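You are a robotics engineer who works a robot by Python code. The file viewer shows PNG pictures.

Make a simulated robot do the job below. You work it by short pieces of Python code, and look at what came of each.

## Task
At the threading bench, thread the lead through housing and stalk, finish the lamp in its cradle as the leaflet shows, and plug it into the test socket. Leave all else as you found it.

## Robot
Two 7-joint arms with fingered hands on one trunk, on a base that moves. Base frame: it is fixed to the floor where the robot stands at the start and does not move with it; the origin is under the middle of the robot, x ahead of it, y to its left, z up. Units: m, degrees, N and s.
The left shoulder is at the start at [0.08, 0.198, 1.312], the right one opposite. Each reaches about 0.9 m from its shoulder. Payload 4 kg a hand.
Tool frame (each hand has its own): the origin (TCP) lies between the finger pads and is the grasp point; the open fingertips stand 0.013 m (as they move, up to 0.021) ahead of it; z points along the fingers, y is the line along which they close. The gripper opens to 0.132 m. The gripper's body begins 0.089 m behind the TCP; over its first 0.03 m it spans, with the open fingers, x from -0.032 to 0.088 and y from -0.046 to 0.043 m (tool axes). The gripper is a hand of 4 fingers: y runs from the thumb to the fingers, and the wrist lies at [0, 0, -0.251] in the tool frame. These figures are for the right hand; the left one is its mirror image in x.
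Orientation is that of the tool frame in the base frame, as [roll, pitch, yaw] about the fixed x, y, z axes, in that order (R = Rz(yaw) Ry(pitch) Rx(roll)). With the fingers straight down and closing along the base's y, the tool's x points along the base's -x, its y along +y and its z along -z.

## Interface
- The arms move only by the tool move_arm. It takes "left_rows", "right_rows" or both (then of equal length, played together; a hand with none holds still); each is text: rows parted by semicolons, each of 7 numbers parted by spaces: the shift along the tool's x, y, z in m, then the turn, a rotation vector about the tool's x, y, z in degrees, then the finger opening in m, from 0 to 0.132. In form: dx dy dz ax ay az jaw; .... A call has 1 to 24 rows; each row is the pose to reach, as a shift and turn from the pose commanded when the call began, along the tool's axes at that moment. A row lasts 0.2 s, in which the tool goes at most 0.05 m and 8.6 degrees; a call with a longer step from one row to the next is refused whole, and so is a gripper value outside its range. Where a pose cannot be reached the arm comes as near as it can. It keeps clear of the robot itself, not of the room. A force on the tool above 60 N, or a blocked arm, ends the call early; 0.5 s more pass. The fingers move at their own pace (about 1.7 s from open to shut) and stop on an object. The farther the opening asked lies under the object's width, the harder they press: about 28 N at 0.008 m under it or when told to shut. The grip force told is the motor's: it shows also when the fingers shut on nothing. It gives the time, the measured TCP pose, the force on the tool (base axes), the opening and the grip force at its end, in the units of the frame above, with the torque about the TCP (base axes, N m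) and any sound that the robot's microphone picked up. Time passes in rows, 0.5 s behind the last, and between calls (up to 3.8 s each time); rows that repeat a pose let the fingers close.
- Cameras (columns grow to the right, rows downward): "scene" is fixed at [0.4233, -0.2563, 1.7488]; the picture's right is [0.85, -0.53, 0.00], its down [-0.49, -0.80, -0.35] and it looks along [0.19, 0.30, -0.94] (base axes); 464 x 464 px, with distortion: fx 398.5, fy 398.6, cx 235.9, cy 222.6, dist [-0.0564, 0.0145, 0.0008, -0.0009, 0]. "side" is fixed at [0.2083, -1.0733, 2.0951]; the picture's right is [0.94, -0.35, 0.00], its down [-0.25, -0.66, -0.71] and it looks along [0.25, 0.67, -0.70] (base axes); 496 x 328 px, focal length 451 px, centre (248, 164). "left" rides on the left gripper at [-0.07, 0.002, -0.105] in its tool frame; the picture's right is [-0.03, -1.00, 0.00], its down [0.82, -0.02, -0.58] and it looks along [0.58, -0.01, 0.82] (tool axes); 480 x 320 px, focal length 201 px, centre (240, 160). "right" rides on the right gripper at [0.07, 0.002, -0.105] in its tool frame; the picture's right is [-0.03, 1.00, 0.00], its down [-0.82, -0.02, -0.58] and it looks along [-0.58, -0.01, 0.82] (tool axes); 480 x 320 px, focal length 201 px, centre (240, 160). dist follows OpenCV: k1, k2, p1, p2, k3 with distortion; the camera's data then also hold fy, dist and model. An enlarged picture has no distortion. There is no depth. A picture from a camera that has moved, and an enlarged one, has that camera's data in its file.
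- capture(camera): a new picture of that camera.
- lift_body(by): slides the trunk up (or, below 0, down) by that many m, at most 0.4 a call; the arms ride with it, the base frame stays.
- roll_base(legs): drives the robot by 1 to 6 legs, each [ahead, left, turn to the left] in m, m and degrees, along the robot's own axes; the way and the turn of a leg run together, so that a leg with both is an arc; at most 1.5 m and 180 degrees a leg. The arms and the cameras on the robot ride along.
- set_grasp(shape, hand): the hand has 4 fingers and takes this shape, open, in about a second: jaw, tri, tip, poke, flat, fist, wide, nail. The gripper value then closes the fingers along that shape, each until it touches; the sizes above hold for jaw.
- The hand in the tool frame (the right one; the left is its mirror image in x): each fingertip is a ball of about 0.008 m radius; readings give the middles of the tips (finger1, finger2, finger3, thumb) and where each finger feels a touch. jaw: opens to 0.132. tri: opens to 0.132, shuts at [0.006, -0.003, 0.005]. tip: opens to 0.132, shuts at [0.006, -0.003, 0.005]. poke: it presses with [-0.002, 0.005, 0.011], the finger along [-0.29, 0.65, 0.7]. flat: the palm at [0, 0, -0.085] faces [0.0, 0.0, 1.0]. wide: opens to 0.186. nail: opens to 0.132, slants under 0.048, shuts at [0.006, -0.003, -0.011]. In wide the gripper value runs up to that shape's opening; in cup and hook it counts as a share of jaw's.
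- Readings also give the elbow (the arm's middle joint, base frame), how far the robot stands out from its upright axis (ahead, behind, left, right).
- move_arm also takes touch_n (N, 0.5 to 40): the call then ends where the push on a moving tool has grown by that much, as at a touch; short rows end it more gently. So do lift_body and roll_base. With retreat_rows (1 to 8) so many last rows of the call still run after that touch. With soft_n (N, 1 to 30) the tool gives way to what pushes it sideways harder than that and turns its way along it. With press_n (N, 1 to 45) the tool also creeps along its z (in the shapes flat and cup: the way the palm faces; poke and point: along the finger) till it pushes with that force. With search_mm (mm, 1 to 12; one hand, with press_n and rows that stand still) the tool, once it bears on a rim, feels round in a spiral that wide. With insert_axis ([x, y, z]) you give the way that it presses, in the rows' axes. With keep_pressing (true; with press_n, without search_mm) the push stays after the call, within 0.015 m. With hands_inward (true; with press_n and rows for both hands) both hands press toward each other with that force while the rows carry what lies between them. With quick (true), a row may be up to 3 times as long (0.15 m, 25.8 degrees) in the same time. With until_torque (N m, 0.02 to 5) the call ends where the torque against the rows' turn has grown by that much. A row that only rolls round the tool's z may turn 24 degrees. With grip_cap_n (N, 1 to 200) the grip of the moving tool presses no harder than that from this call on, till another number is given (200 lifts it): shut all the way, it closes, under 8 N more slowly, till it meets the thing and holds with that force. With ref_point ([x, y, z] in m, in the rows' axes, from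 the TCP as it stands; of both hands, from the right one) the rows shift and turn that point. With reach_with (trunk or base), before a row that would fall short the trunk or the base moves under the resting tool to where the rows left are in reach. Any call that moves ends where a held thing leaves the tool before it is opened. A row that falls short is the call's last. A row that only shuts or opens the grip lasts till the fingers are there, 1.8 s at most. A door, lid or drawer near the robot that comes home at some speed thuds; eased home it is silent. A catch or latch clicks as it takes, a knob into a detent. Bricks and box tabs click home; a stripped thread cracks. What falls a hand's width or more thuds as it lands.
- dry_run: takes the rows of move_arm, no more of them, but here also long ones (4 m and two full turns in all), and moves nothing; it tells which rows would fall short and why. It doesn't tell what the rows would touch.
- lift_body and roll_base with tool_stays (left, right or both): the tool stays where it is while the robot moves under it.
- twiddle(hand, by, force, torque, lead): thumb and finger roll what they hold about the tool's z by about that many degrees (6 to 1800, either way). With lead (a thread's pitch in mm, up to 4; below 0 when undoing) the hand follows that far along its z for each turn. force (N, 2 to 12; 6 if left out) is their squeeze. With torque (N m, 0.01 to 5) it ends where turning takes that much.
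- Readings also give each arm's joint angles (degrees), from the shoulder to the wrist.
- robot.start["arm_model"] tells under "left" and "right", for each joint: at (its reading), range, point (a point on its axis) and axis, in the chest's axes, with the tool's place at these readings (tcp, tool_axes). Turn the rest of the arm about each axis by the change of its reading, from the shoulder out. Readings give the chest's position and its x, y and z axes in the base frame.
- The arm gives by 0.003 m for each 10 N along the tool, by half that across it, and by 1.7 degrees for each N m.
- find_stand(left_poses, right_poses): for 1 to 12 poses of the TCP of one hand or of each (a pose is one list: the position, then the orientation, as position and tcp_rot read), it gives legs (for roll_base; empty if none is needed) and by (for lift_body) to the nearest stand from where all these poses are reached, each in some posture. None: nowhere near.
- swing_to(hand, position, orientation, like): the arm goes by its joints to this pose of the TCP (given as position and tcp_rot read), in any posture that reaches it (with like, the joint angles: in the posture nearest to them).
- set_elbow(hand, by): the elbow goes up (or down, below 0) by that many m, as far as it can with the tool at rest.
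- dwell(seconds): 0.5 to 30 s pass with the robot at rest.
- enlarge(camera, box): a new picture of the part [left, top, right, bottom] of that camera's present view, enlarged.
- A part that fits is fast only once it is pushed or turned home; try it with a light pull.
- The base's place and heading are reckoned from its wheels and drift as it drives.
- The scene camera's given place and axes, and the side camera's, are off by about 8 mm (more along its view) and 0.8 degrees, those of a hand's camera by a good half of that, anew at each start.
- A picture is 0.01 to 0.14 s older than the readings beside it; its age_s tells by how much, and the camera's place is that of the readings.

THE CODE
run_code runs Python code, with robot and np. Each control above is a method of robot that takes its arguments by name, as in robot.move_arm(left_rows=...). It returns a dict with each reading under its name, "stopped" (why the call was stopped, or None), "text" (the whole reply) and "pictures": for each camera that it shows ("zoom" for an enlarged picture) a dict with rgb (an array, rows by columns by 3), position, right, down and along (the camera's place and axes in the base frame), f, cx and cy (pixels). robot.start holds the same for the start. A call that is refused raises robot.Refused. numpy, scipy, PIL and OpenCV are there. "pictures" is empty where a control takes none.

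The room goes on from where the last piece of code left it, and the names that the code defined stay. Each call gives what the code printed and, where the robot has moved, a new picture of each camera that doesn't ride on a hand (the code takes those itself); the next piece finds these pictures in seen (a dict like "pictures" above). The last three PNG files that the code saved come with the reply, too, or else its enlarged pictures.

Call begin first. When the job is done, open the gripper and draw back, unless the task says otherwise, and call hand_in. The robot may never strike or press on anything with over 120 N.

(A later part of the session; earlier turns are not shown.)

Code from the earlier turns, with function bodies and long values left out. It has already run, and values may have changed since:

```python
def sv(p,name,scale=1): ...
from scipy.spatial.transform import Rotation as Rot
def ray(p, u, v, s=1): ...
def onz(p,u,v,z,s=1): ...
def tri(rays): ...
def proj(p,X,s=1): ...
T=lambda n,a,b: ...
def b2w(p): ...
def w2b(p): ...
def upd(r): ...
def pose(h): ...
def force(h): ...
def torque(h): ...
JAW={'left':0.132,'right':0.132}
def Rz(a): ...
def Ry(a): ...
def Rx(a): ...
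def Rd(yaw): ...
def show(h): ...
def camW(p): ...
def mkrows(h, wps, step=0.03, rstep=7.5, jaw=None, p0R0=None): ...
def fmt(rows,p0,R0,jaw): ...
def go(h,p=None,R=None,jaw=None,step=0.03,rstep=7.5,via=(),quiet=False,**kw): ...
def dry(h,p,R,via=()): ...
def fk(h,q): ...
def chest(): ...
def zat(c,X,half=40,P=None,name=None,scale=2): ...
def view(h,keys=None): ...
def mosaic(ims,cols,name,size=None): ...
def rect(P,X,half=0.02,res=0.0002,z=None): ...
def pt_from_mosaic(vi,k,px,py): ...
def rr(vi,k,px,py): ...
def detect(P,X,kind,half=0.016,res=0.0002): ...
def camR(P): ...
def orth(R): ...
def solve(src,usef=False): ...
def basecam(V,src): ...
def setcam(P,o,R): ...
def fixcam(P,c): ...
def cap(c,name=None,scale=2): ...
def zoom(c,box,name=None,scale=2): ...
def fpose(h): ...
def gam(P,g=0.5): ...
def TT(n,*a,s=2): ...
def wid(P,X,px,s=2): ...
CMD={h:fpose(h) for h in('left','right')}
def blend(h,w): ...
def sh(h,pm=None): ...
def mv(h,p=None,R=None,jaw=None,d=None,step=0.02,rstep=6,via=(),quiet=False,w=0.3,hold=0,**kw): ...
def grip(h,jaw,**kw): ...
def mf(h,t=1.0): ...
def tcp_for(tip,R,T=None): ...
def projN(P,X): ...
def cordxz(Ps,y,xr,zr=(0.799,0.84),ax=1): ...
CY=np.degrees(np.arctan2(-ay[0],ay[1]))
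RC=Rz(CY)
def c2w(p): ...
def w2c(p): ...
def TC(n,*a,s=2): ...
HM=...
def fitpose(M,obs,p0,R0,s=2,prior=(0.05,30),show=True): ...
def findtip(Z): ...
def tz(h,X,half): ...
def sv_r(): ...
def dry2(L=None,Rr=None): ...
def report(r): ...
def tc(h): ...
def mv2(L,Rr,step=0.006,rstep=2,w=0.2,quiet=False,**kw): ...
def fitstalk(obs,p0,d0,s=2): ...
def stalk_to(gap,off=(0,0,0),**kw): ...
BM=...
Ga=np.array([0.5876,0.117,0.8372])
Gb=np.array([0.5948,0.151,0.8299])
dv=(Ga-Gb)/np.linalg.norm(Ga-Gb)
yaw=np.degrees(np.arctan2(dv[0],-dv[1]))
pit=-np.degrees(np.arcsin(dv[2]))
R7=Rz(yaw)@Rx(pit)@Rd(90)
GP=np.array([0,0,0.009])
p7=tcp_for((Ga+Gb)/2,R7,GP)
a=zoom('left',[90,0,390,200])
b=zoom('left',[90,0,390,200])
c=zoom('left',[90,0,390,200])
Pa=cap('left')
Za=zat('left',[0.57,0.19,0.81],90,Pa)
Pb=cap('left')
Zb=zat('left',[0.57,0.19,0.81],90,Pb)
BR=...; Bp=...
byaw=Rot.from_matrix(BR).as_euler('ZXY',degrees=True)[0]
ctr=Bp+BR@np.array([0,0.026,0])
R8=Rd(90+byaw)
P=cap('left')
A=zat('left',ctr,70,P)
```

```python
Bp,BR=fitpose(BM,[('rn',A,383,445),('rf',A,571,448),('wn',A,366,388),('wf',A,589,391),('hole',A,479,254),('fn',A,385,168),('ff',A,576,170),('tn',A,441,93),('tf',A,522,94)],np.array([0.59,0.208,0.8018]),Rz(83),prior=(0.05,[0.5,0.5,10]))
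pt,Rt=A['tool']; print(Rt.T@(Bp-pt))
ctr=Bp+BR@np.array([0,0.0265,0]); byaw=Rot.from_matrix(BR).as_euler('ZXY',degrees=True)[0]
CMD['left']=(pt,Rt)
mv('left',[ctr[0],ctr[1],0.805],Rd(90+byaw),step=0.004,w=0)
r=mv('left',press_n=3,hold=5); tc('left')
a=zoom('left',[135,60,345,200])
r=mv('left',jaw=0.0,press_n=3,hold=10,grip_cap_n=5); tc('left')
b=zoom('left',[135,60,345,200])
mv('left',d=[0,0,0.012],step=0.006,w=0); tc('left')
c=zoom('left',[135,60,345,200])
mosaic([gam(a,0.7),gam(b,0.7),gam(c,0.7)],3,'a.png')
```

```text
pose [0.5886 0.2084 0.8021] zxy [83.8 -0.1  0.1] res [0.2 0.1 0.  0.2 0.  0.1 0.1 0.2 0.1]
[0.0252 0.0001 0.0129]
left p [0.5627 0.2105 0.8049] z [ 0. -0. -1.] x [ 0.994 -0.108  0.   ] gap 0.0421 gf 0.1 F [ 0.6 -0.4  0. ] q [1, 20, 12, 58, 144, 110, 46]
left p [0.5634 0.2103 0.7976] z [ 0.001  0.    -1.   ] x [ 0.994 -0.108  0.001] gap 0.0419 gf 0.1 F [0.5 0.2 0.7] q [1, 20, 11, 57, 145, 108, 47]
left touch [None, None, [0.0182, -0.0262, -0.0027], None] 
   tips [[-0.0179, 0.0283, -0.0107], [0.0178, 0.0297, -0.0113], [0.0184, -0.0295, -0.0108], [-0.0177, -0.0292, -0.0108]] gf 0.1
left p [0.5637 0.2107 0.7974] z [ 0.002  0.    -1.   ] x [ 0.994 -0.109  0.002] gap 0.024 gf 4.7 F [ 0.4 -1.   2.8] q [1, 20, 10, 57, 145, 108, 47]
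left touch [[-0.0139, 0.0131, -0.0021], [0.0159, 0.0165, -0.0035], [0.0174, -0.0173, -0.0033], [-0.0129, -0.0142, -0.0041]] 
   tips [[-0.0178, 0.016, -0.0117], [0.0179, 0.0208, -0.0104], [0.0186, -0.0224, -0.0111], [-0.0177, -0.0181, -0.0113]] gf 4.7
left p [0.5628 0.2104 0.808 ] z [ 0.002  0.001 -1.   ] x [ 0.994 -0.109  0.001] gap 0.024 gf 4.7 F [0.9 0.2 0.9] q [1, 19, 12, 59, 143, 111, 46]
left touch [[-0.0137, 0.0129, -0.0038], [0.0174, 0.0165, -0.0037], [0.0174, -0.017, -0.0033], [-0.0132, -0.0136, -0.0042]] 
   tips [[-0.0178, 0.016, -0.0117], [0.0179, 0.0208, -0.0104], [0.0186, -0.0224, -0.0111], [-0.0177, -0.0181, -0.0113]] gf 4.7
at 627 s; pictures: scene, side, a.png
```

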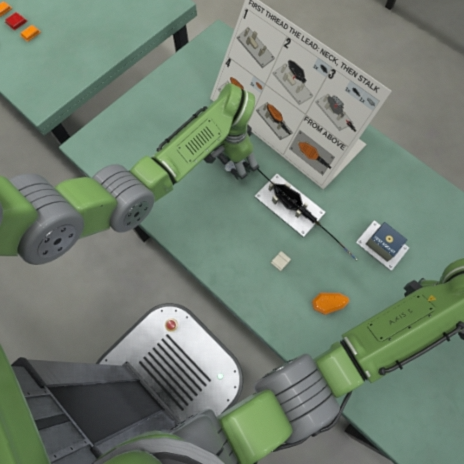

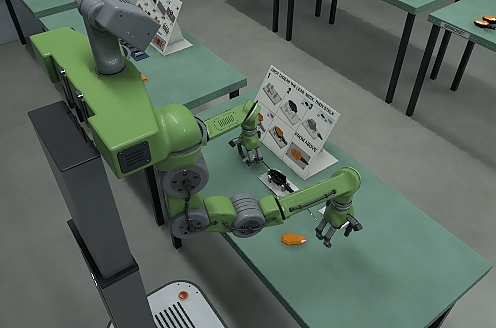

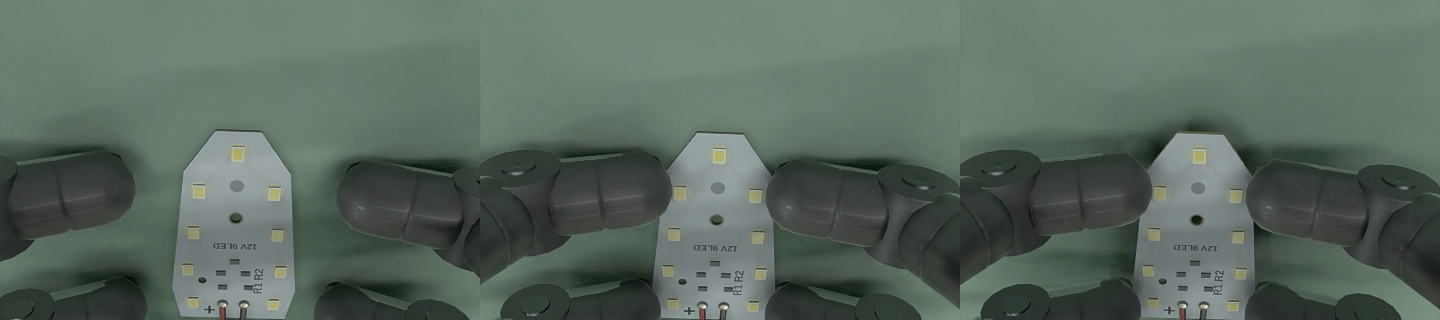

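```python
HG=np.array([0.0376,0,-0.0064])
h0=CMD['left'][0]+CMD['left'][1]@HG; print(h0)
R9=Rd(90+CY); h1=np.array([0.5765,0.205,0.852])
via=[]
for t in np.linspace(0.1,1,10):
    Rv=Rd(90+byaw+(CY-byaw)*t); via.append((tcp_for(h0+(h1-h0)*t,Rv,HG),Rv))
mv('left',*via[-1],via=via[:-1],step=0.006,rstep=4.5); tc('left')
P=cap('left'); A=zoom('left',[90,60,390,260]); sv(gam(A,0.7),'a.png',1.5)
mv('right',[0.60,-0.11,0.895],Rd(91),jaw=0.09,step=0.02,quiet=True)
Pa=cap('right'); Za=zat('right',[0.585,-0.11,0.82],90,Pa)
mv('right',[0.53,-0.11,0.895],step=0.015,quiet=True)
Pb=cap('right'); Zb=zat('right',[0.585,-0.11,0.82],90,Pb)
mosaic([gam(Za,0.7),gam(Zb,0.7)],2,'b.png',(720,480))
for y in np.arange(-0.075,-0.15,-0.01): print(*cordxz([Za,Zb],y,(0.56,0.61),(0.8,0.84)))
```

```text
[0.6011 0.2066 0.8159]
left p [0.5748 0.2429 0.8444] z [-0.002 -0.004 -1.   ] x [ 0.03  -1.     0.004] gap 0.024 gf 5.5 F [ 1.3 -0.1  0.3] q [5, 18, 22, 54, 141, 116, -42]
left touch [[-0.0137, 0.0117, -0.0038], [0.017, 0.0157, -0.0044], [0.0172, -0.0167, -0.004], [-0.0126, -0.0138, -0.004]] 
   tips [[-0.0178, 0.016, -0.0117], [0.0179, 0.0208, -0.0104], [0.0186, -0.0224, -0.0111], [-0.0177, -0.0181, -0.0113]] gf 5.5
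[ 0.5832 -0.075   0.8226] 0.40079996
[ 0.5832 -0.085   0.8228] 0.4279941
[ 0.5838 -0.095   0.8198] 0.42565328
[ 0.5842 -0.105   0.8176] 0.4256878
[ 0.5848 -0.115   0.8142] 0.4448325
[ 0.5852 -0.125   0.8114] 0.45106542
[ 0.5854 -0.135   0.8092] 0.43698204
[ 0.586  -0.145   0.8072] 0.45809907
at 636 s; pictures: scene, side, a.png, b.png
```

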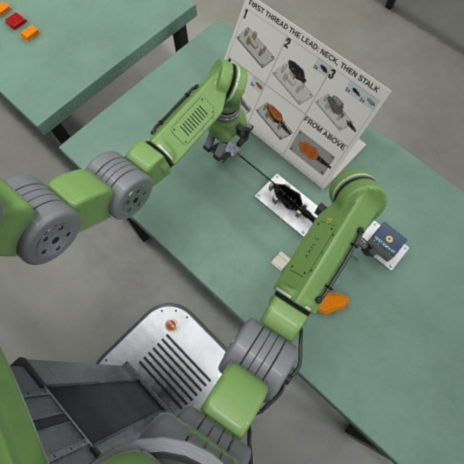

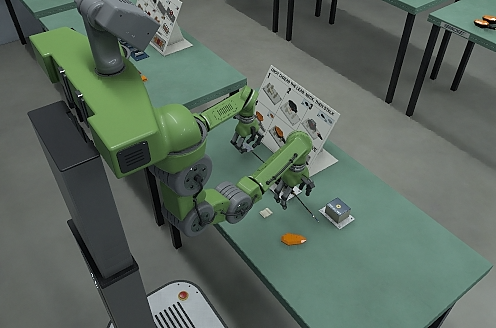

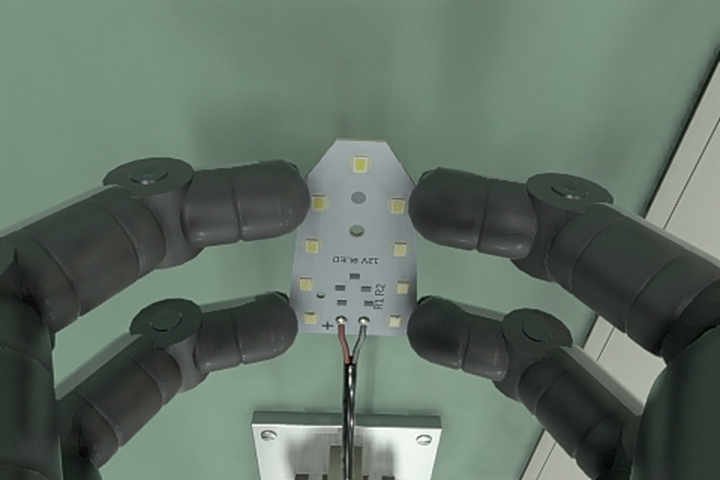

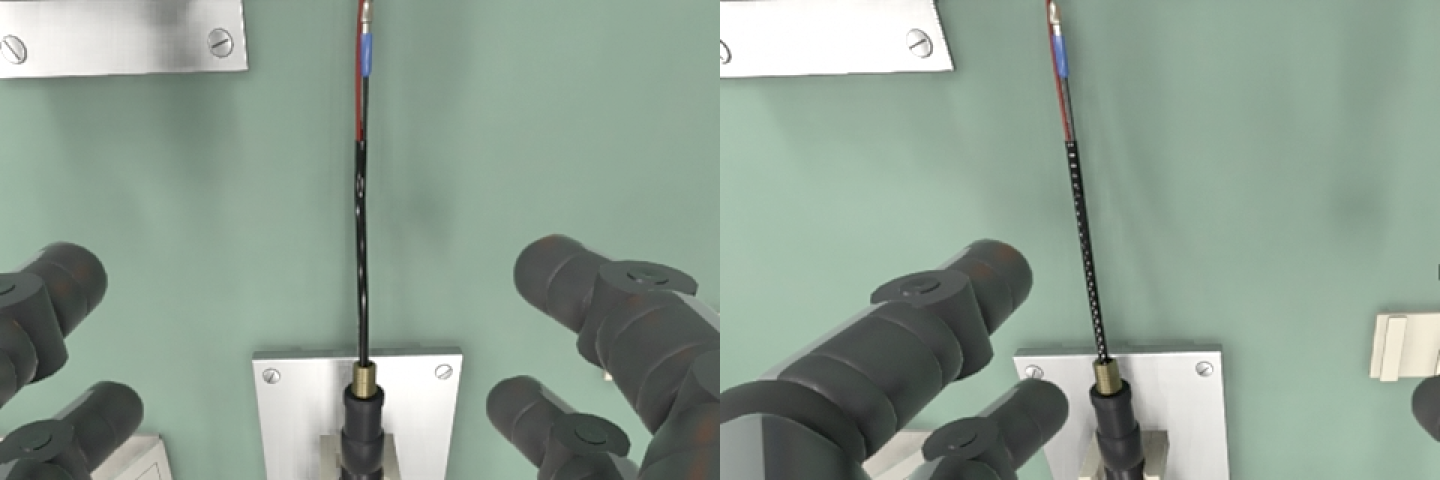

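```python
Ga=np.array([0.5833,-0.085,0.8226]); Gb=np.array([0.585,-0.1197,0.8130]); dv=(Gb-Ga)/np.linalg.norm(Gb-Ga)
yaw=np.degrees(np.arctan2(dv[0],-dv[1])); pit=-np.degrees(np.arcsin(dv[2])); print(yaw,pit)
R7=Rz(yaw)@Rx(pit-3)@Rd(90); GP=np.array([0,0,0.009]); p7=tcp_for((Ga+Gb)/2,R7,GP)
mv('right',p7+[0,0,0.035],R7,jaw=0.014,step=0.012,quiet=True,w=0.5)
mv('right',p7,R7,step=0.005)
a=zoom('right',[90,40,390,240])
grip('right',0.0,hold=8,grip_cap_n=15,quiet=True); tc('right')
b=zoom('right',[90,40,390,240])
RR=Rz(yaw-2)@Rx(2)@Rd(90)
r=mv2((CMD['left'][0]+[0.0003,-0.02,-0.0015],R9),(p7+[0,-0.018,0.011],RR),step=0.004,w=0.1); tc('left')
c=zoom('right',[90,40,390,240])
mosaic([a,b,c],3,'a.png'); cap('left','b.png',1.5);
```

```text
2.8047553308631294 15.446841117282199
right p [ 0.585  -0.1051  0.8284] z [-0.011  0.214 -0.977] x [ 0.051 -0.975 -0.214] gap 0.0135 gf 0.1 F [-0.8  0.5 -1.2] q [-4, 20, 25, 42, 158, 106, -32]
right touch [[0.0221, 0.0031, 0.0089], None, None, [0.0222, -0.0012, 0.0097]] 
   tips [[0.0178, 0.0079, 0.0059], [-0.018, 0.0074, 0.0076], [-0.0183, -0.0073, 0.0066], [0.0191, -0.0059, 0.0056]] gf 4.8
left p [0.5741 0.2219 0.8423] z [-0.002 -0.005 -1.   ] x [ 0.023 -1.     0.004] gap 0.024 gf 5.1 F [0.  0.1 0.5] q [2, 17, 22, 54, 141, 116, -40]
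right p [ 0.5845 -0.1219  0.8367] z [ 0.     0.037 -0.999] x [ 0.015 -0.999 -0.037] gap 0.0 gf 5.5 F [ 1.  -0.7  0.2] q [-7, 18, 28, 43, 146, 109, -28]
left touch [[-0.0139, 0.012, -0.0042], [0.0159, 0.0165, -0.0048], [0.0166, -0.0177, -0.0038], [-0.0141, -0.014, -0.0042]] 
   tips [[-0.0178, 0.016, -0.0117], [0.0179, 0.0208, -0.0104], [0.0186, -0.0224, -0.0111], [-0.0177, -0.0181, -0.0113]] gf 5.1
at 644 s; pictures: scene, side, a.png, b.png
```

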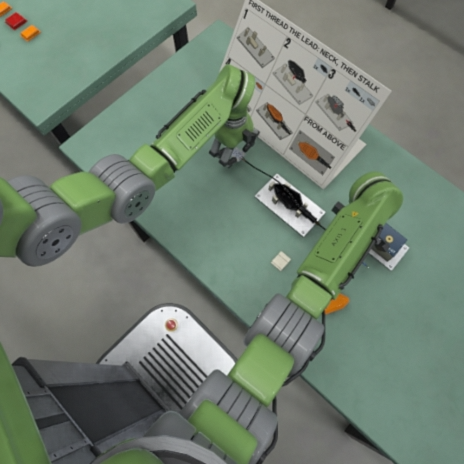

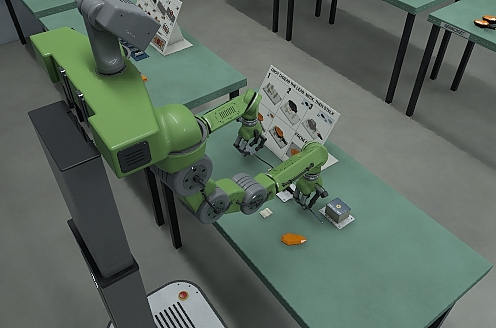

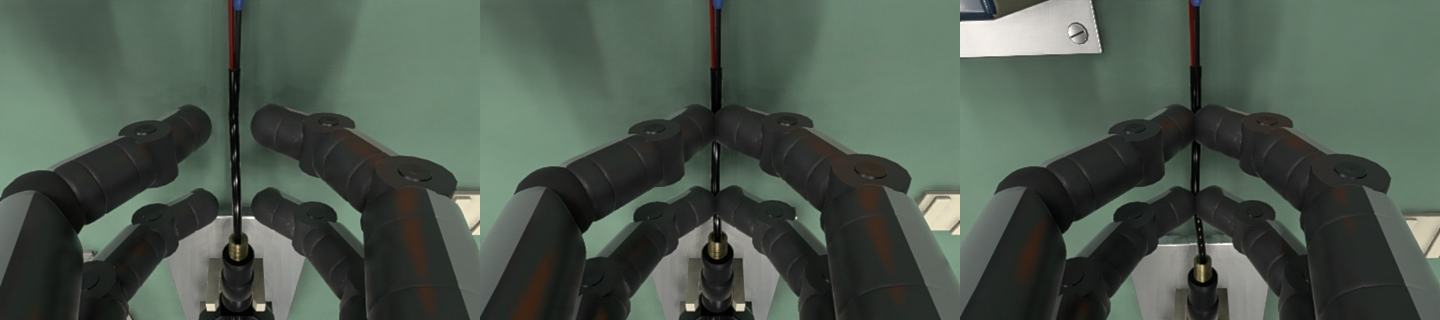

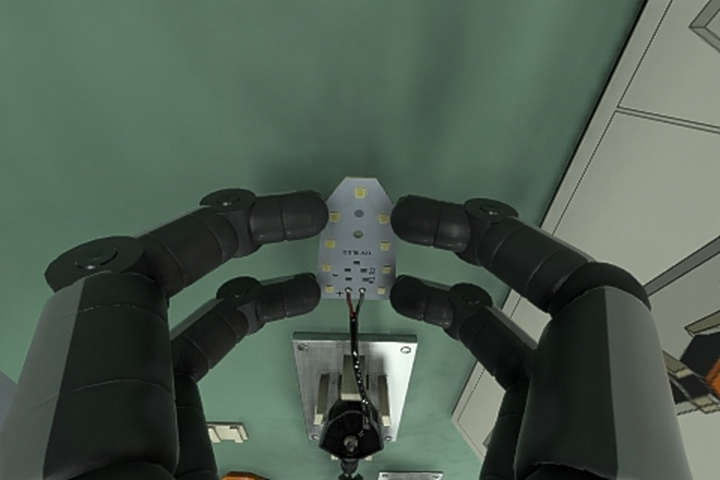

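```python
ims=[]
for dl,dr,dx in((0.035,0.039,-0.003),(0.04,0.04,-0.007),(0.03,0.03,-0.007)):
    RR=Rz(-3)@CMD['right'][1]
    r=mv2((CMD['left'][0]+[0.0253*dl,-dl,0.0004],R9),(CMD['right'][0]+[dx,-dr,0.0003],RR),step=0.004,w=0.1,quiet=True)
    ims.append(gam(zoom('left',[90,100,390,300]),0.7)); print(force('left').round(1),force('right').round(1))
    if r['bad']: break
sh('left'); sh('right'); tc('left')
mosaic(ims,3,'a.png')
```

```text
[ 0.4 -0.6  0.3] [-0.4  0.3 -0.2]
[-0.8  0.  -0.3] [-0.7 -0.1  0.7]
[ 0.1 -2.3 -1.2] [ 0.4  2.3 -0.4]
left p [0.5784 0.1161 0.8453] z [-0.003 -0.003 -1.   ] x [ 0.023 -1.     0.003] gap 0.0229 gf 4.6 F [ 0.1 -2.3 -1.2] q [-9, 20, 20, 53, 141, 115, -27]
right p [ 0.5675 -0.2316  0.8375] z [ 0.007  0.037 -0.999] x [-0.141 -0.989 -0.038] gap 0.0 gf 5.4 F [ 0.4  2.3 -0.4] q [5, 12, 32, 48, 145, 112, -34]
left touch [[-0.0139, 0.0108, -0.0036], [0.0167, 0.0153, -0.0029], [0.0183, -0.0174, -0.0037], [-0.0132, -0.0145, -0.0043]] 
   tips [[-0.0179, 0.016, -0.0106], [0.0179, 0.0208, -0.0104], [0.0186, -0.0224, -0.0111], [-0.0177, -0.0181, -0.0113]] gf 4.6
at 651 s; pictures: scene, side, a.png
```

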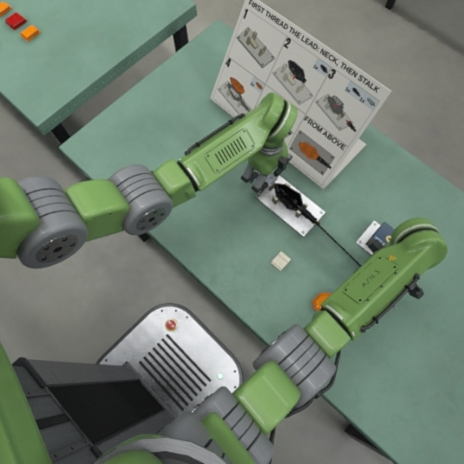

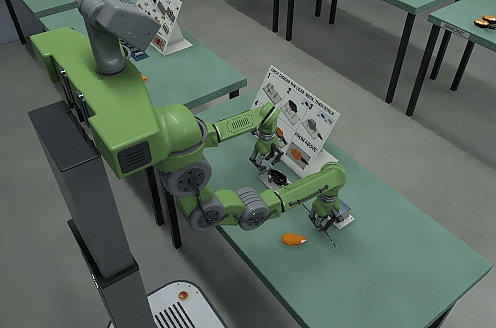

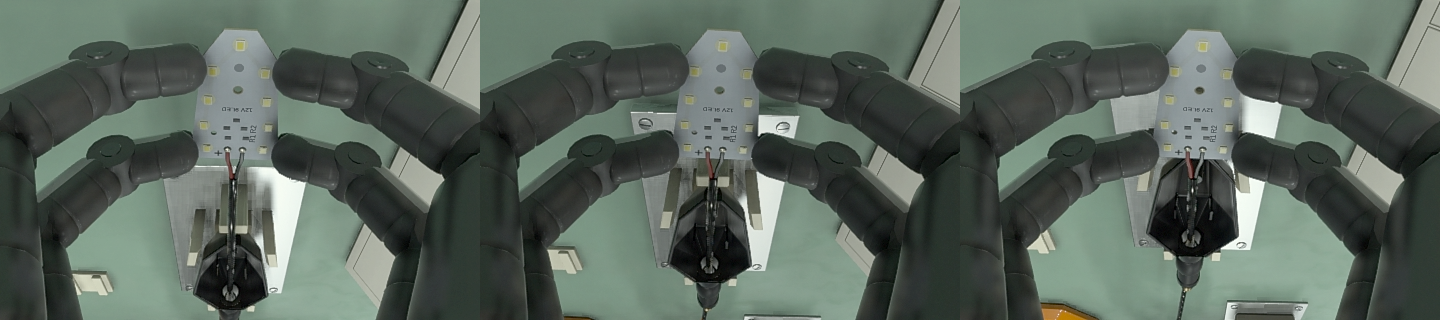

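```python
ims=[]
mv('left',d=[0,-0.003,-0.001],step=0.002,w=0,quiet=True); print(mf('left'))
for dl,dr in((0.022,0.019),(0.02,0.017)):
    r=mv2((CMD['left'][0]+[0.0253*dl,-dl,-0.001],R9),(CMD['right'][0]+[-0.15*dr,-dr,0],CMD['right'][1]),step=0.003,w=0.1,quiet=True,touch_n=3)
    ims.append(gam(zoom('left',[120,100,360,260]),0.6)); print(force('left').round(1),force('right').round(1))
    if r['bad']: break
sh('left'); sh('right'); tc('left')
mosaic(ims,2,'a.png',(720,480))
zat('side',c2w([0,0,0.84]),27,name='b.png',scale=1.5);
```

```text
[-0.1424  0.4819 -0.03  ]
[ 0.4 -0.2  0.7] [-0.4 -0.7  0.5]
[0.1 0.8 0.3] [ 0.6 -0.1  0.7]
left p [0.5795 0.0712 0.8424] z [-0.003 -0.003 -1.   ] x [ 0.023 -1.     0.003] gap 0.0229 gf 4.9 F [0.1 0.8 0.3] q [-14, 24, 17, 50, 143, 113, -21]
right p [ 0.5616 -0.2667  0.8371] z [ 0.007  0.036 -0.999] x [-0.14  -0.99  -0.037] gap 0.0 gf 5.3 F [ 0.6 -0.1  0.7] q [9, 11, 32, 48, 145, 112, -38]
left touch [[-0.0137, 0.0111, -0.0027], [0.0167, 0.0161, -0.0025], [0.0179, -0.0177, -0.0032], [-0.0128, -0.0146, -0.0032]] 
   tips [[-0.0179, 0.016, -0.0106], [0.0179, 0.0208, -0.0104], [0.0186, -0.0224, -0.0111], [-0.0177, -0.0181, -0.0113]] gf 4.9
at 657 s; pictures: scene, side, a.png, b.png
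```

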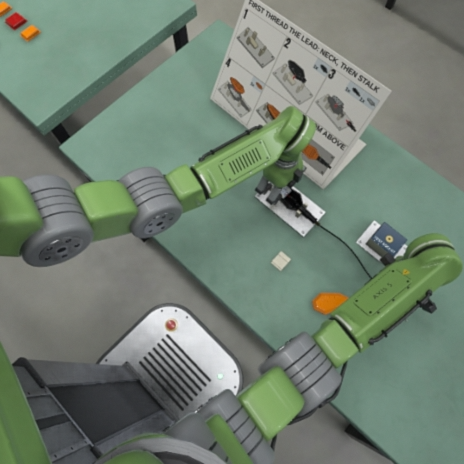

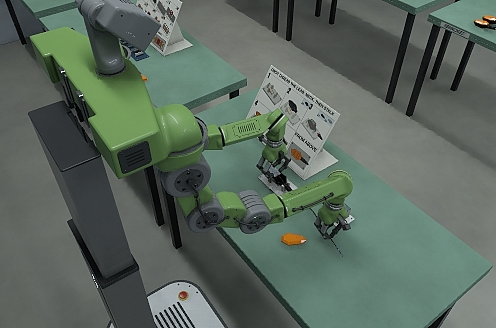

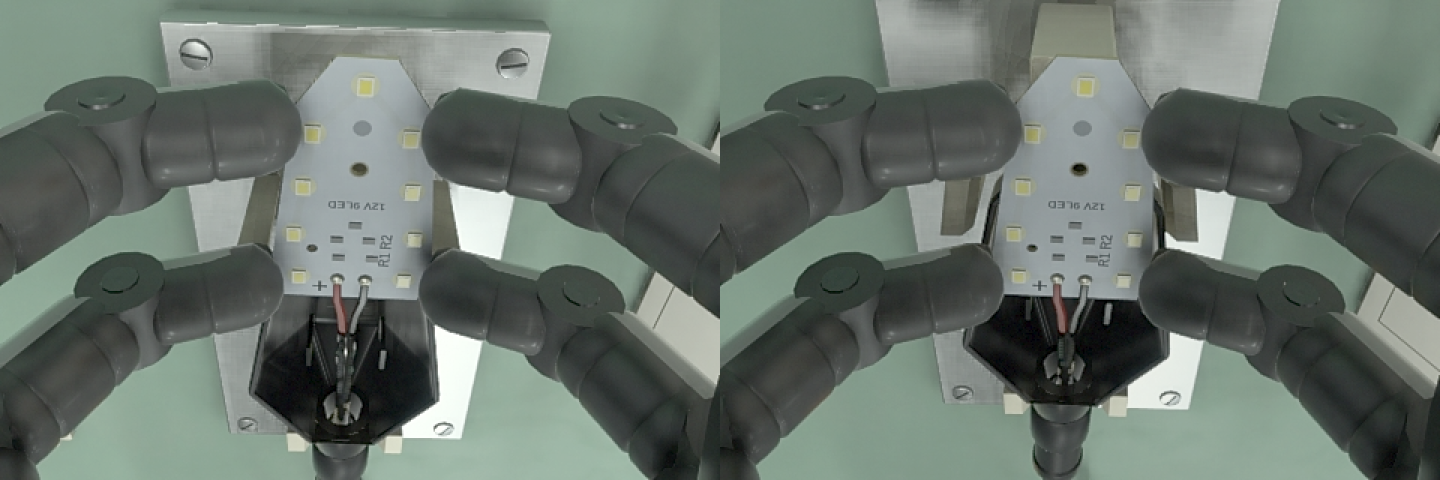

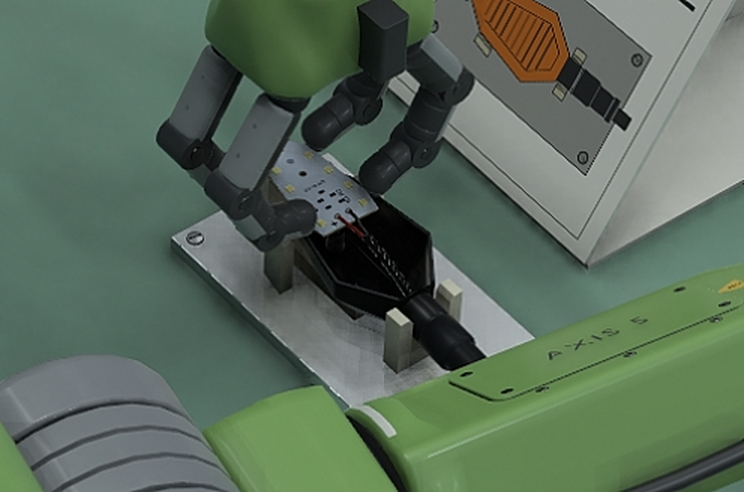

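```python
r=mv2((CMD['left'][0]+[0.0002,-0.008,-0.002],R9),(CMD['right'][0]+[-0.001,-0.008,0],CMD['right'][1]),step=0.002,w=0.1,touch_n=3)
a=zoom('left',[120,100,360,260])
grip('left',0.042,hold=4)
b=zoom('left',[120,100,360,260])
mv('left',d=[0,0,0.03],step=0.006,quiet=True)
P=cap('left'); A=zat('left',c2w([0,0.015,0.835]),75,P)
mosaic([gam(a,0.6),gam(b,0.6),gam(A,0.6)],3,'a.png')
zat('side',c2w([0,0,0.84]),27,name='b.png',scale=1.5);
```

```text
left p [0.5797 0.0628 0.8396] z [-0.001 -0.003 -1.   ] x [ 0.023 -1.     0.003] gap 0.0229 gf 4.4 F [0.  1.2 1.3] q [-15, 25, 16, 50, 143, 112, -20]
right p [ 0.5601 -0.2753  0.8363] z [ 0.006  0.036 -0.999] x [-0.141 -0.989 -0.037] gap 0.0 gf 4.6 F [-0.3 -0.2  0.2] q [10, 11, 32, 47, 145, 112, -39]
left p [0.5795 0.0629 0.8402] z [ 0.004  0.004 -1.   ] x [ 0.024 -1.    -0.004] gap 0.0417 gf 0.0 F [ 0.2 -0.5 -0.3] q [-15, 24, 16, 50, 143, 112, -19]
at 663 s; pictures: scene, side, a.png, b.png
```

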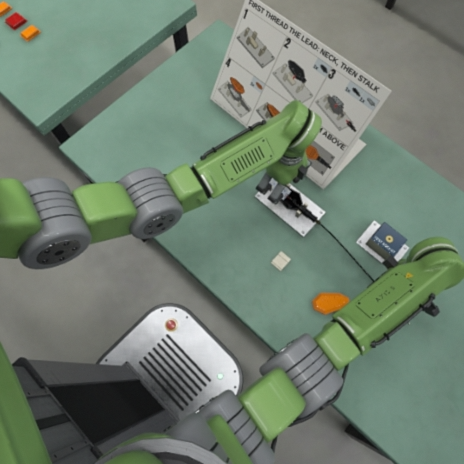

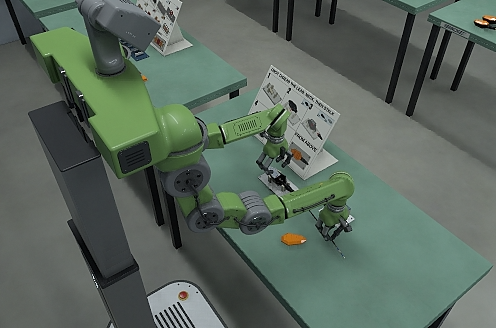

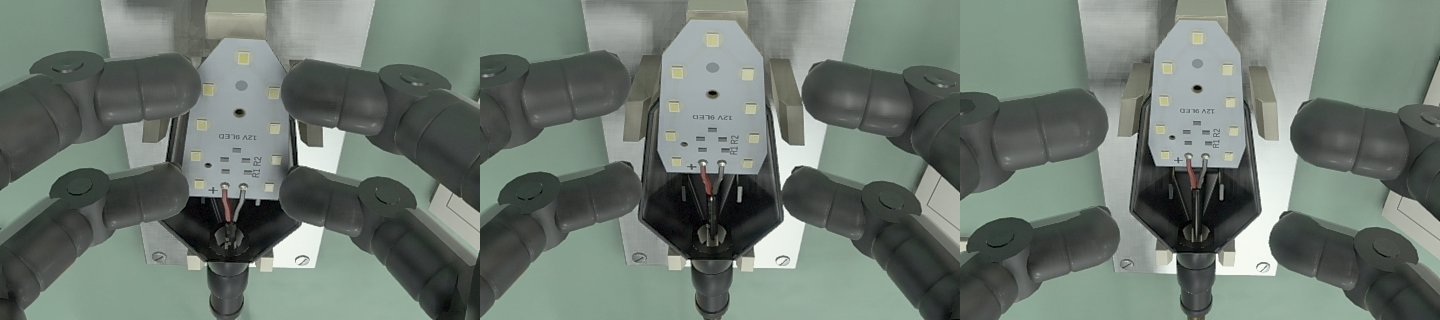

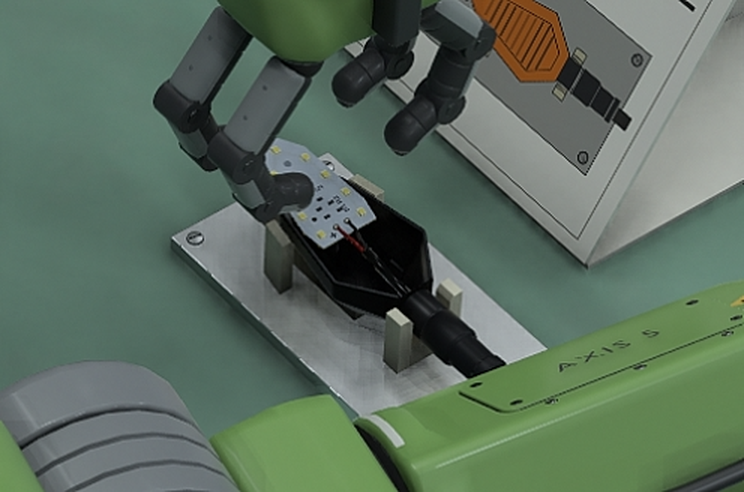

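```python
ims=[]
DP=np.array([-0.11,-1,0]); DP/=np.linalg.norm(DP)
for dr in(0.008,0.007,0.006):
    r=mv('right',d=DP*dr,step=0.002,w=0,touch_n=2.5,quiet=True); print(force('right').round(1))
    A=zat('left',c2w([0,0.015,0.835]),75); ims.append(gam(A,0.6))
    if r['bad']: break
mosaic(ims,3,'a.png'); sv(gam(A,0.6),'b.png',2)
```

```text
[-0.4  0.5  0. ]
[-0.   0.6 -0.6]
[-0.2  0.1  0.3]
at 666 s; pictures: scene, side, a.png, b.png
```

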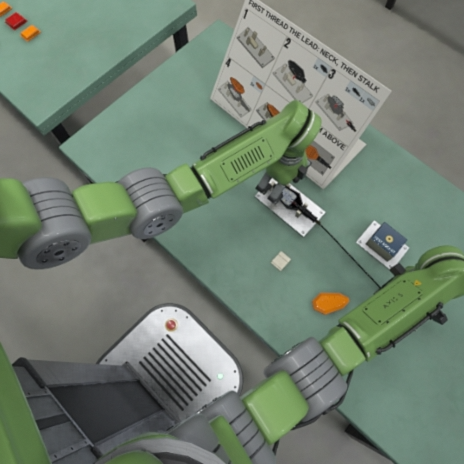

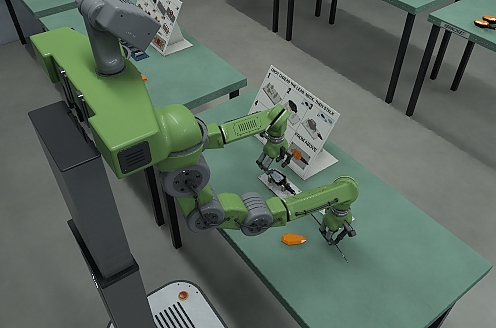

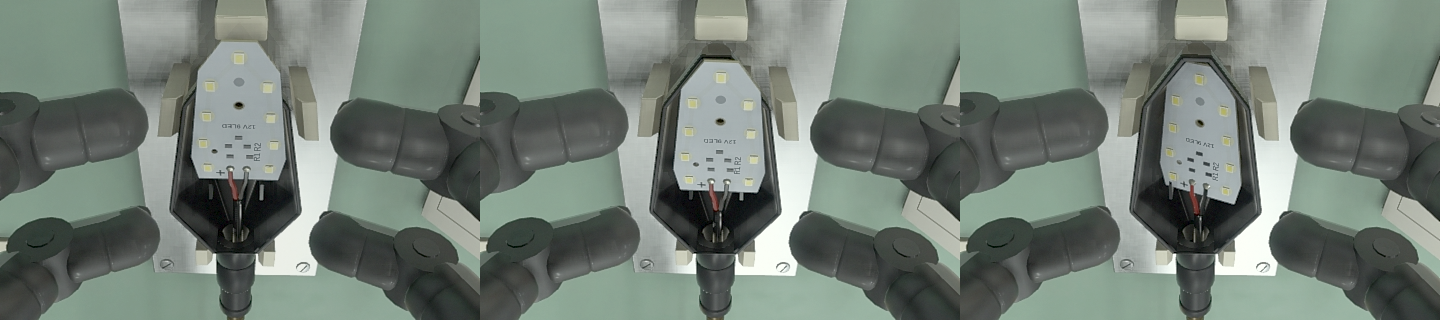

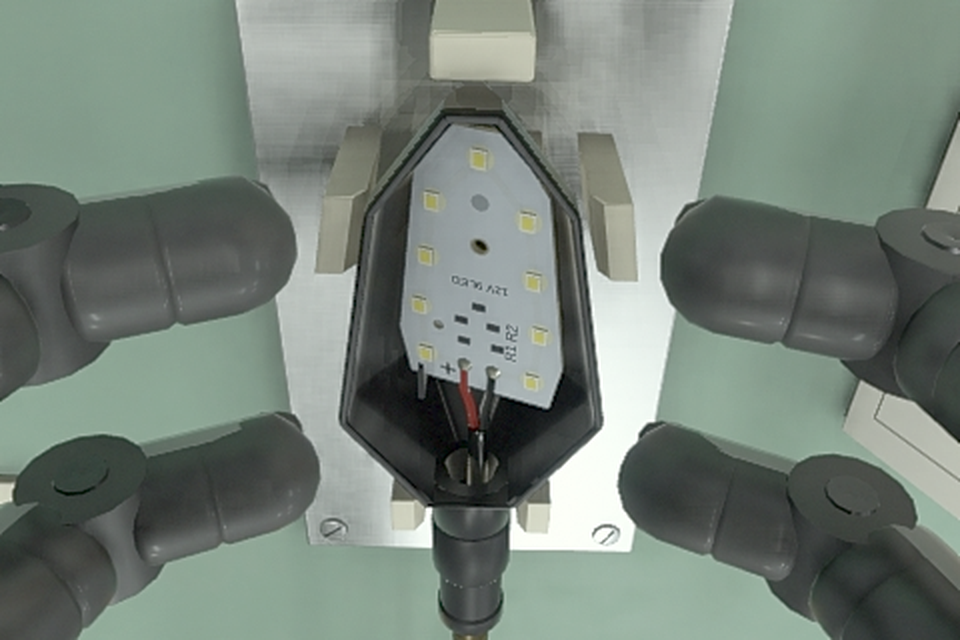

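```python
LEDS={'l0':[0,0.0505,0.0006]}
Hp,HR=fitpose(HM,[('wn',A,339,421),('wf',A,603,425),('rn',A,426,507),('rf',A,515,508),('fn',A,363,215),('ff',A,582,219),('tn',A,445,110),('tf',A,502,111)],c2w([0,-0.006,0.841]),RC,prior=(0.003,2))
print(w2c(Hp))
Bp,BR=fitpose(BM,[('rn',A,411,367),('rf',A,552,408),('wn',A,400,325),('wf',A,562,368),('hole',A,480,246),('fn',A,413,170),('ff',A,549,200),('tn',A,451,126),('tf',A,503,131)],Hp+HR@np.array([0,0,-0.01]),HR@Ry(-20),prior=(0.02,50))
for k in('rn','rf','hole','tn','tf'): print(k,HR.T@(Bp+BR@np.array(BM[k])-Hp))
Sc=zat('scene',c2w([0,0,0.84]),39); Sd=zat('side',c2w([0,0,0.84]),27)
mosaic([gam(Sc['rgb'][110:350,110:350],0.6),gam(Sd['rgb'][40:280,130:370],0.6)],2,'a.png',(600,600))
```

```text
pose [0.5797 0.0237 0.8421] zxy [2.1 1.3 0.2] res [0.3 0.3 0.4 0.4 0.5 0.5 0.4 0.3]
[-0.0012 -0.0047  0.8421]
pose [0.5811 0.0258 0.8333] zxy [  2.9   4.9 -21.5] res [0.5 0.5 0.1 0.2 0.2 0.3 0.2 0.6 1. ]
rn [-0.0122  0.002  -0.0142]
rf [ 0.0152  0.0017 -0.0034]
hole [ 0.001   0.0362 -0.0066]
tn [-0.0041  0.0585 -0.007 ]
tf [ 0.0053  0.0584 -0.0033]
at 666 s; pictures: a.png
```

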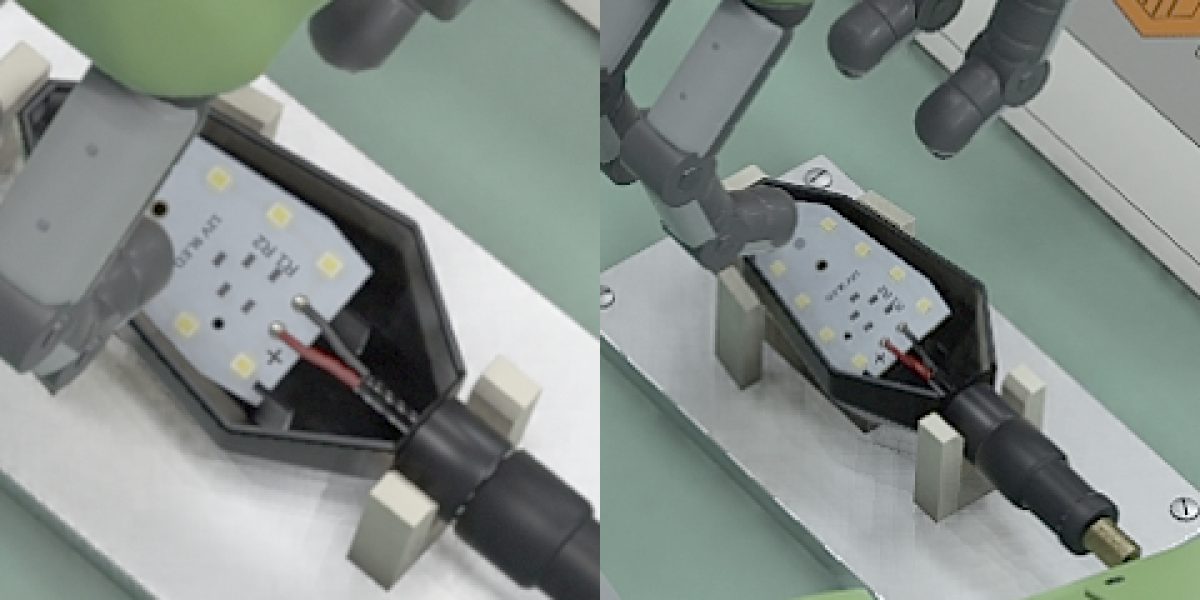

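```python
r=mv('right',d=DP*0.003,step=0.001,w=0,touch_n=2.0,quiet=True); print(mf('right'))
A=zat('left',c2w([0,0.015,0.835]),60); sv(gam(A,0.6),'b.png',2)
```

```text
[ 0.115   0.0836 -0.09  ]
at 669 s; pictures: scene, side, b.png
```

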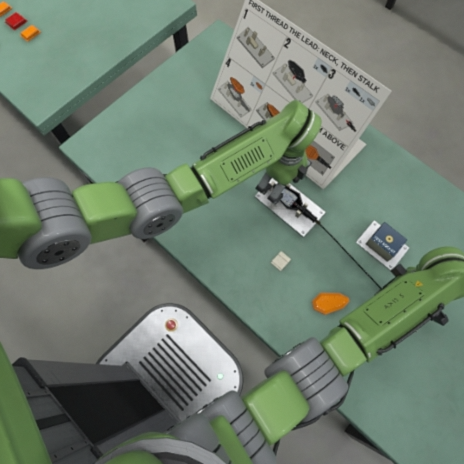

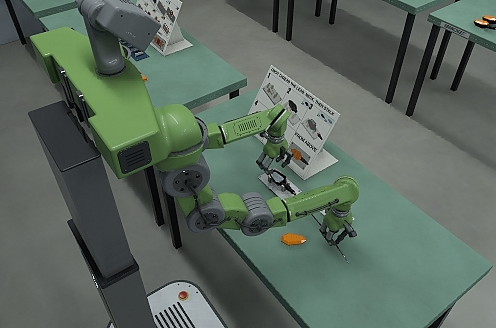

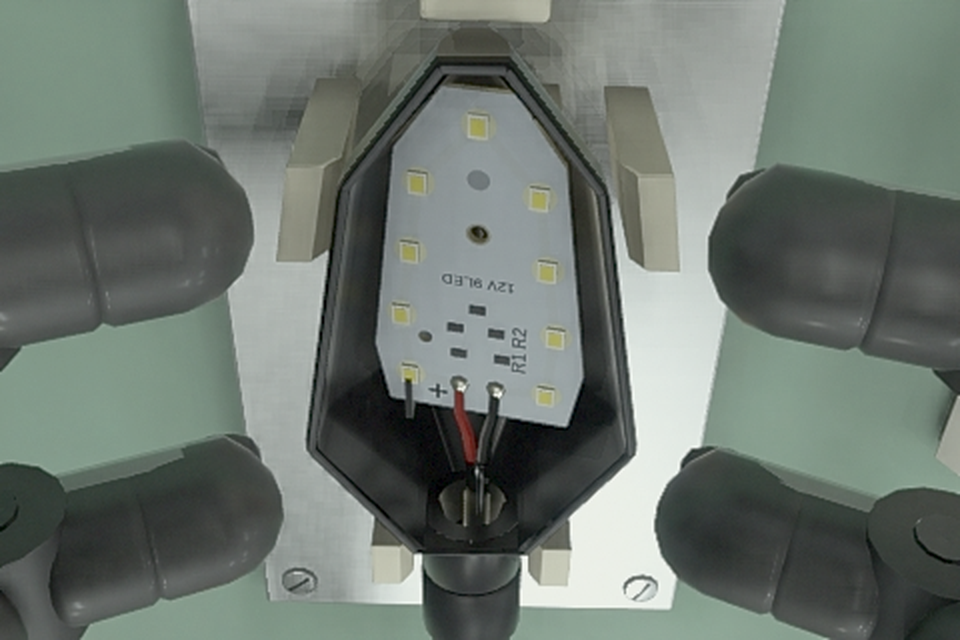

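```python
Hp,HR=fitpose(HM,[('wn',A,306,451),('wf',A,636,455),('rn',A,415,553),('rf',A,526,554),('fn',A,337,190),('ff',A,609,195),('tn',A,437,57),('tf',A,510,58)],c2w([0,-0.006,0.841]),RC,prior=(0.003,2))
print(w2c(Hp))
Bp,BR=fitpose(BM,[('rn',A,389,396),('rf',A,569,427),('wn',A,375,342),('wf',A,583,375),('hole',A,478,235),('fn',A,392,146),('ff',A,566,168),('tn',A,441,88),('tf',A,508,93)],Hp+HR@np.array([0,0,-0.01]),HR@Ry(-20),prior=(0.02,50))
for k in('rn','rf','hole','tn','tf'): print(k,HR.T@(Bp+BR@np.array(BM[k])-Hp))
```

```text
pose [0.5796 0.0238 0.8425] zxy [2.1 1.5 0.3] res [0.3 0.2 0.4 0.5 0.3 0.4 0.4 0.5]
[-0.0012 -0.0046  0.8425]
pose [0.5805 0.0228 0.8315] zxy [  2.8   2.9 -13.3] res [0.4 0.4 0.1 0.2 0.3 0.2 0.2 0.4 0.8]
rn [-0.0135 -0.0014 -0.0144]
rf [ 0.0152 -0.0012 -0.0075]
hole [ 0.0004  0.0331 -0.0101]
tn [-0.0047  0.0553 -0.0107]
tf [ 0.0051  0.0554 -0.0084]
at 669 s; pictures: none, as the robot has not moved
```

```python
r=mv('right',d=DP*0.0012,step=0.001,w=0,quiet=True)
r=mv('right',d=-DP*0.004,step=0.002,w=0,quiet=True)
mv('left',d=[0,0,0.03],step=0.01,quiet=True)
r=upd(robot.set_grasp(shape='jaw',hand='left')); JAW['left']=0.132
grip('left',0.0,hold=6,grip_cap_n=25,quiet=True); tc('left')
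RP1=Ry(-24)@Rd(180+CY); PK=np.array([-0.018,0,0.005])
HR0=Rz(2.0); tgtB=Hp+HR0@np.array([0.003,0.027,-0.0106+0.0088])
mv('left',tcp_for(tgtB+[0,0,0.035],RP1,PK),RP1,step=0.012,rstep=5,w=0.5)
mv('left',tcp_for(tgtB+[0,0,0.012],RP1,PK),RP1,step=0.005,w=0.5)
P=cap('left'); A=zat('left',tgtB,70,P); sv(gam(A,0.6),'a.png',1.5)
zat('side',c2w([0,0,0.84]),27,name='b.png',scale=1.5);
```

```text
left touch None 
   tips [[-0.0186, 0.0033, 0.0043], [0.0177, 0.0046, 0.0052], [0.0185, -0.005, 0.0054], [-0.0179, -0.0042, 0.0039]] gf 25.3
left p [0.5946 0.0518 0.8876] z [ 0.406  0.    -0.914] x [0.914 0.027 0.405] gap 0.0 gf 25.5 F [-0.7  0.6  0.9] q [-19, 9, 17, 79, 141, 99, 79]
left p [0.5976 0.0515 0.8654] z [ 0.405  0.    -0.914] x [0.914 0.025 0.405] gap 0.0 gf 25.1 F [0.1 0.1 1.4] q [-19, 10, 14, 76, 143, 94, 82]
at 684 s; pictures: scene, side, a.png, b.png
```

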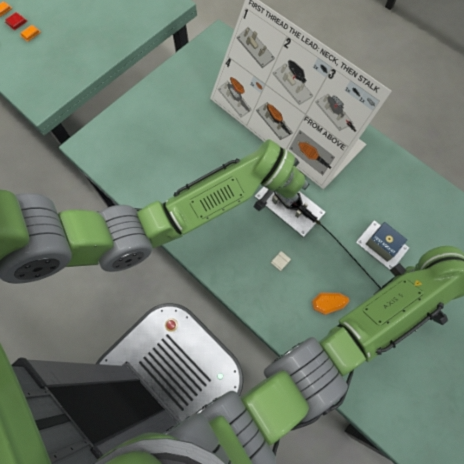

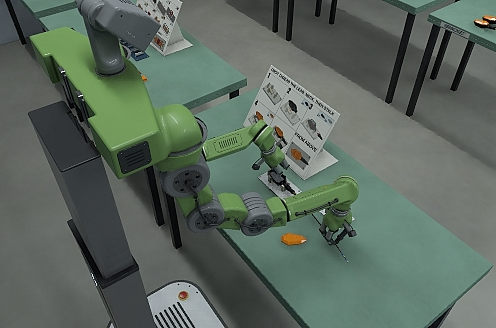

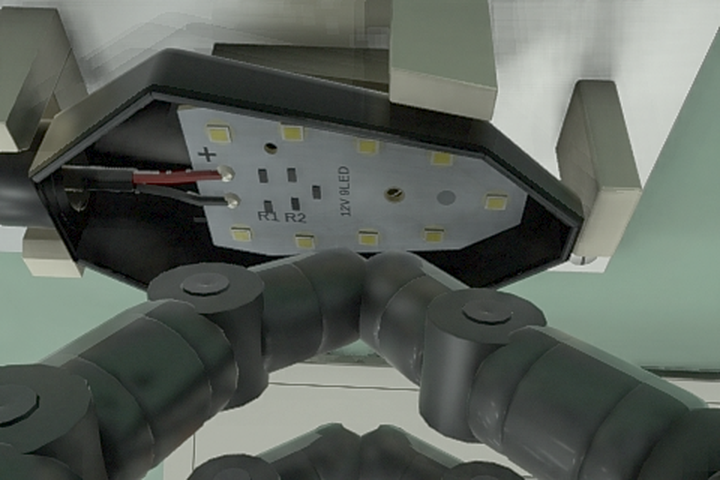

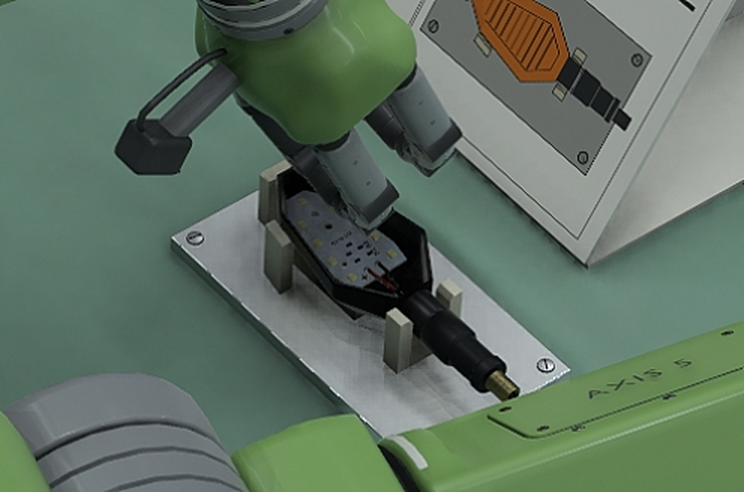

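```python
r=mv('left',d=[0,0,-0.018],step=0.0015,touch_n=6); tc('left')
P=cap('left'); print('ball',P['tool'][0]+P['tool'][1]@PK); A=zat('left',tgtB,70,P); sv(gam(A,0.6),'a.png',1.5)
```

```text
STOPPED: stopped in row 13 (left hand): the force on the tool changed by as much as was asked; the commanded pose now l
left p [0.5975 0.0516 0.8531] z [ 0.405  0.    -0.914] x [0.914 0.025 0.405] gap 0.0 gf 24.8 F [-0.5 -0.2  2. ] q [-19, 10, 13, 75, 144, 92, 83]
left touch None 
   tips [[-0.0186, 0.0033, 0.0043], [0.0177, 0.0046, 0.0052], [0.0172, -0.0059, 0.005], [-0.0179, -0.0042, 0.0039]] gf 24.8
ball [0.583  0.0512 0.8413]
at 687 s; pictures: scene, side, a.png
```

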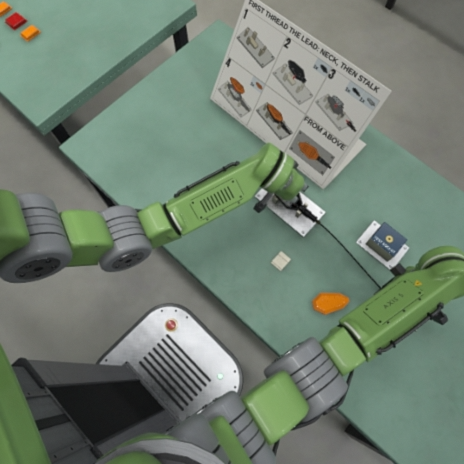

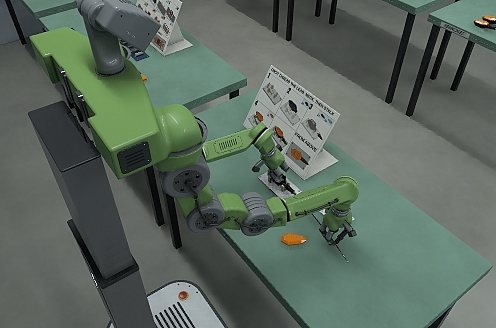

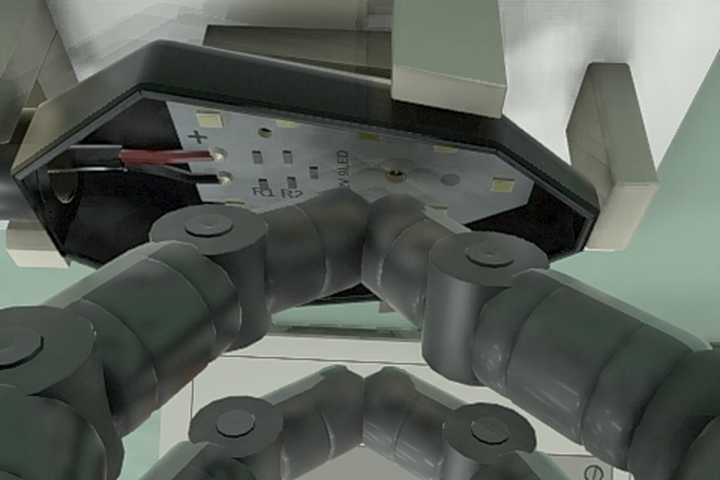

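```python
r=mv('left',d=[0,0,-0.006],step=0.001,touch_n=13); tc('left')
P=cap('left'); print('ball',P['tool'][0]+P['tool'][1]@PK); a=zat('left',tgtB,70,P)
mv('left',d=[0,0,0.02],step=0.004,quiet=True)
P=cap('left'); A=zat('left',tgtB,70,P); sv(gam(A,0.6),'a.png',2)
```

```text
left p [0.5969 0.0515 0.8528] z [ 0.409  0.    -0.912] x [0.912 0.025 0.409] gap 0.0 gf 25.6 F [ 0.3  1.5 10.5] q [-19, 11, 13, 75, 144, 91, 84]
left touch None 
   tips [[-0.0186, 0.0033, 0.0043], [0.0177, 0.0046, 0.0052], [0.0172, -0.0059, 0.005], [-0.0179, -0.0042, 0.0039]] gf 25.6
ball [0.5825 0.0511 0.8409]
at 690 s; pictures: scene, side, a.png
```

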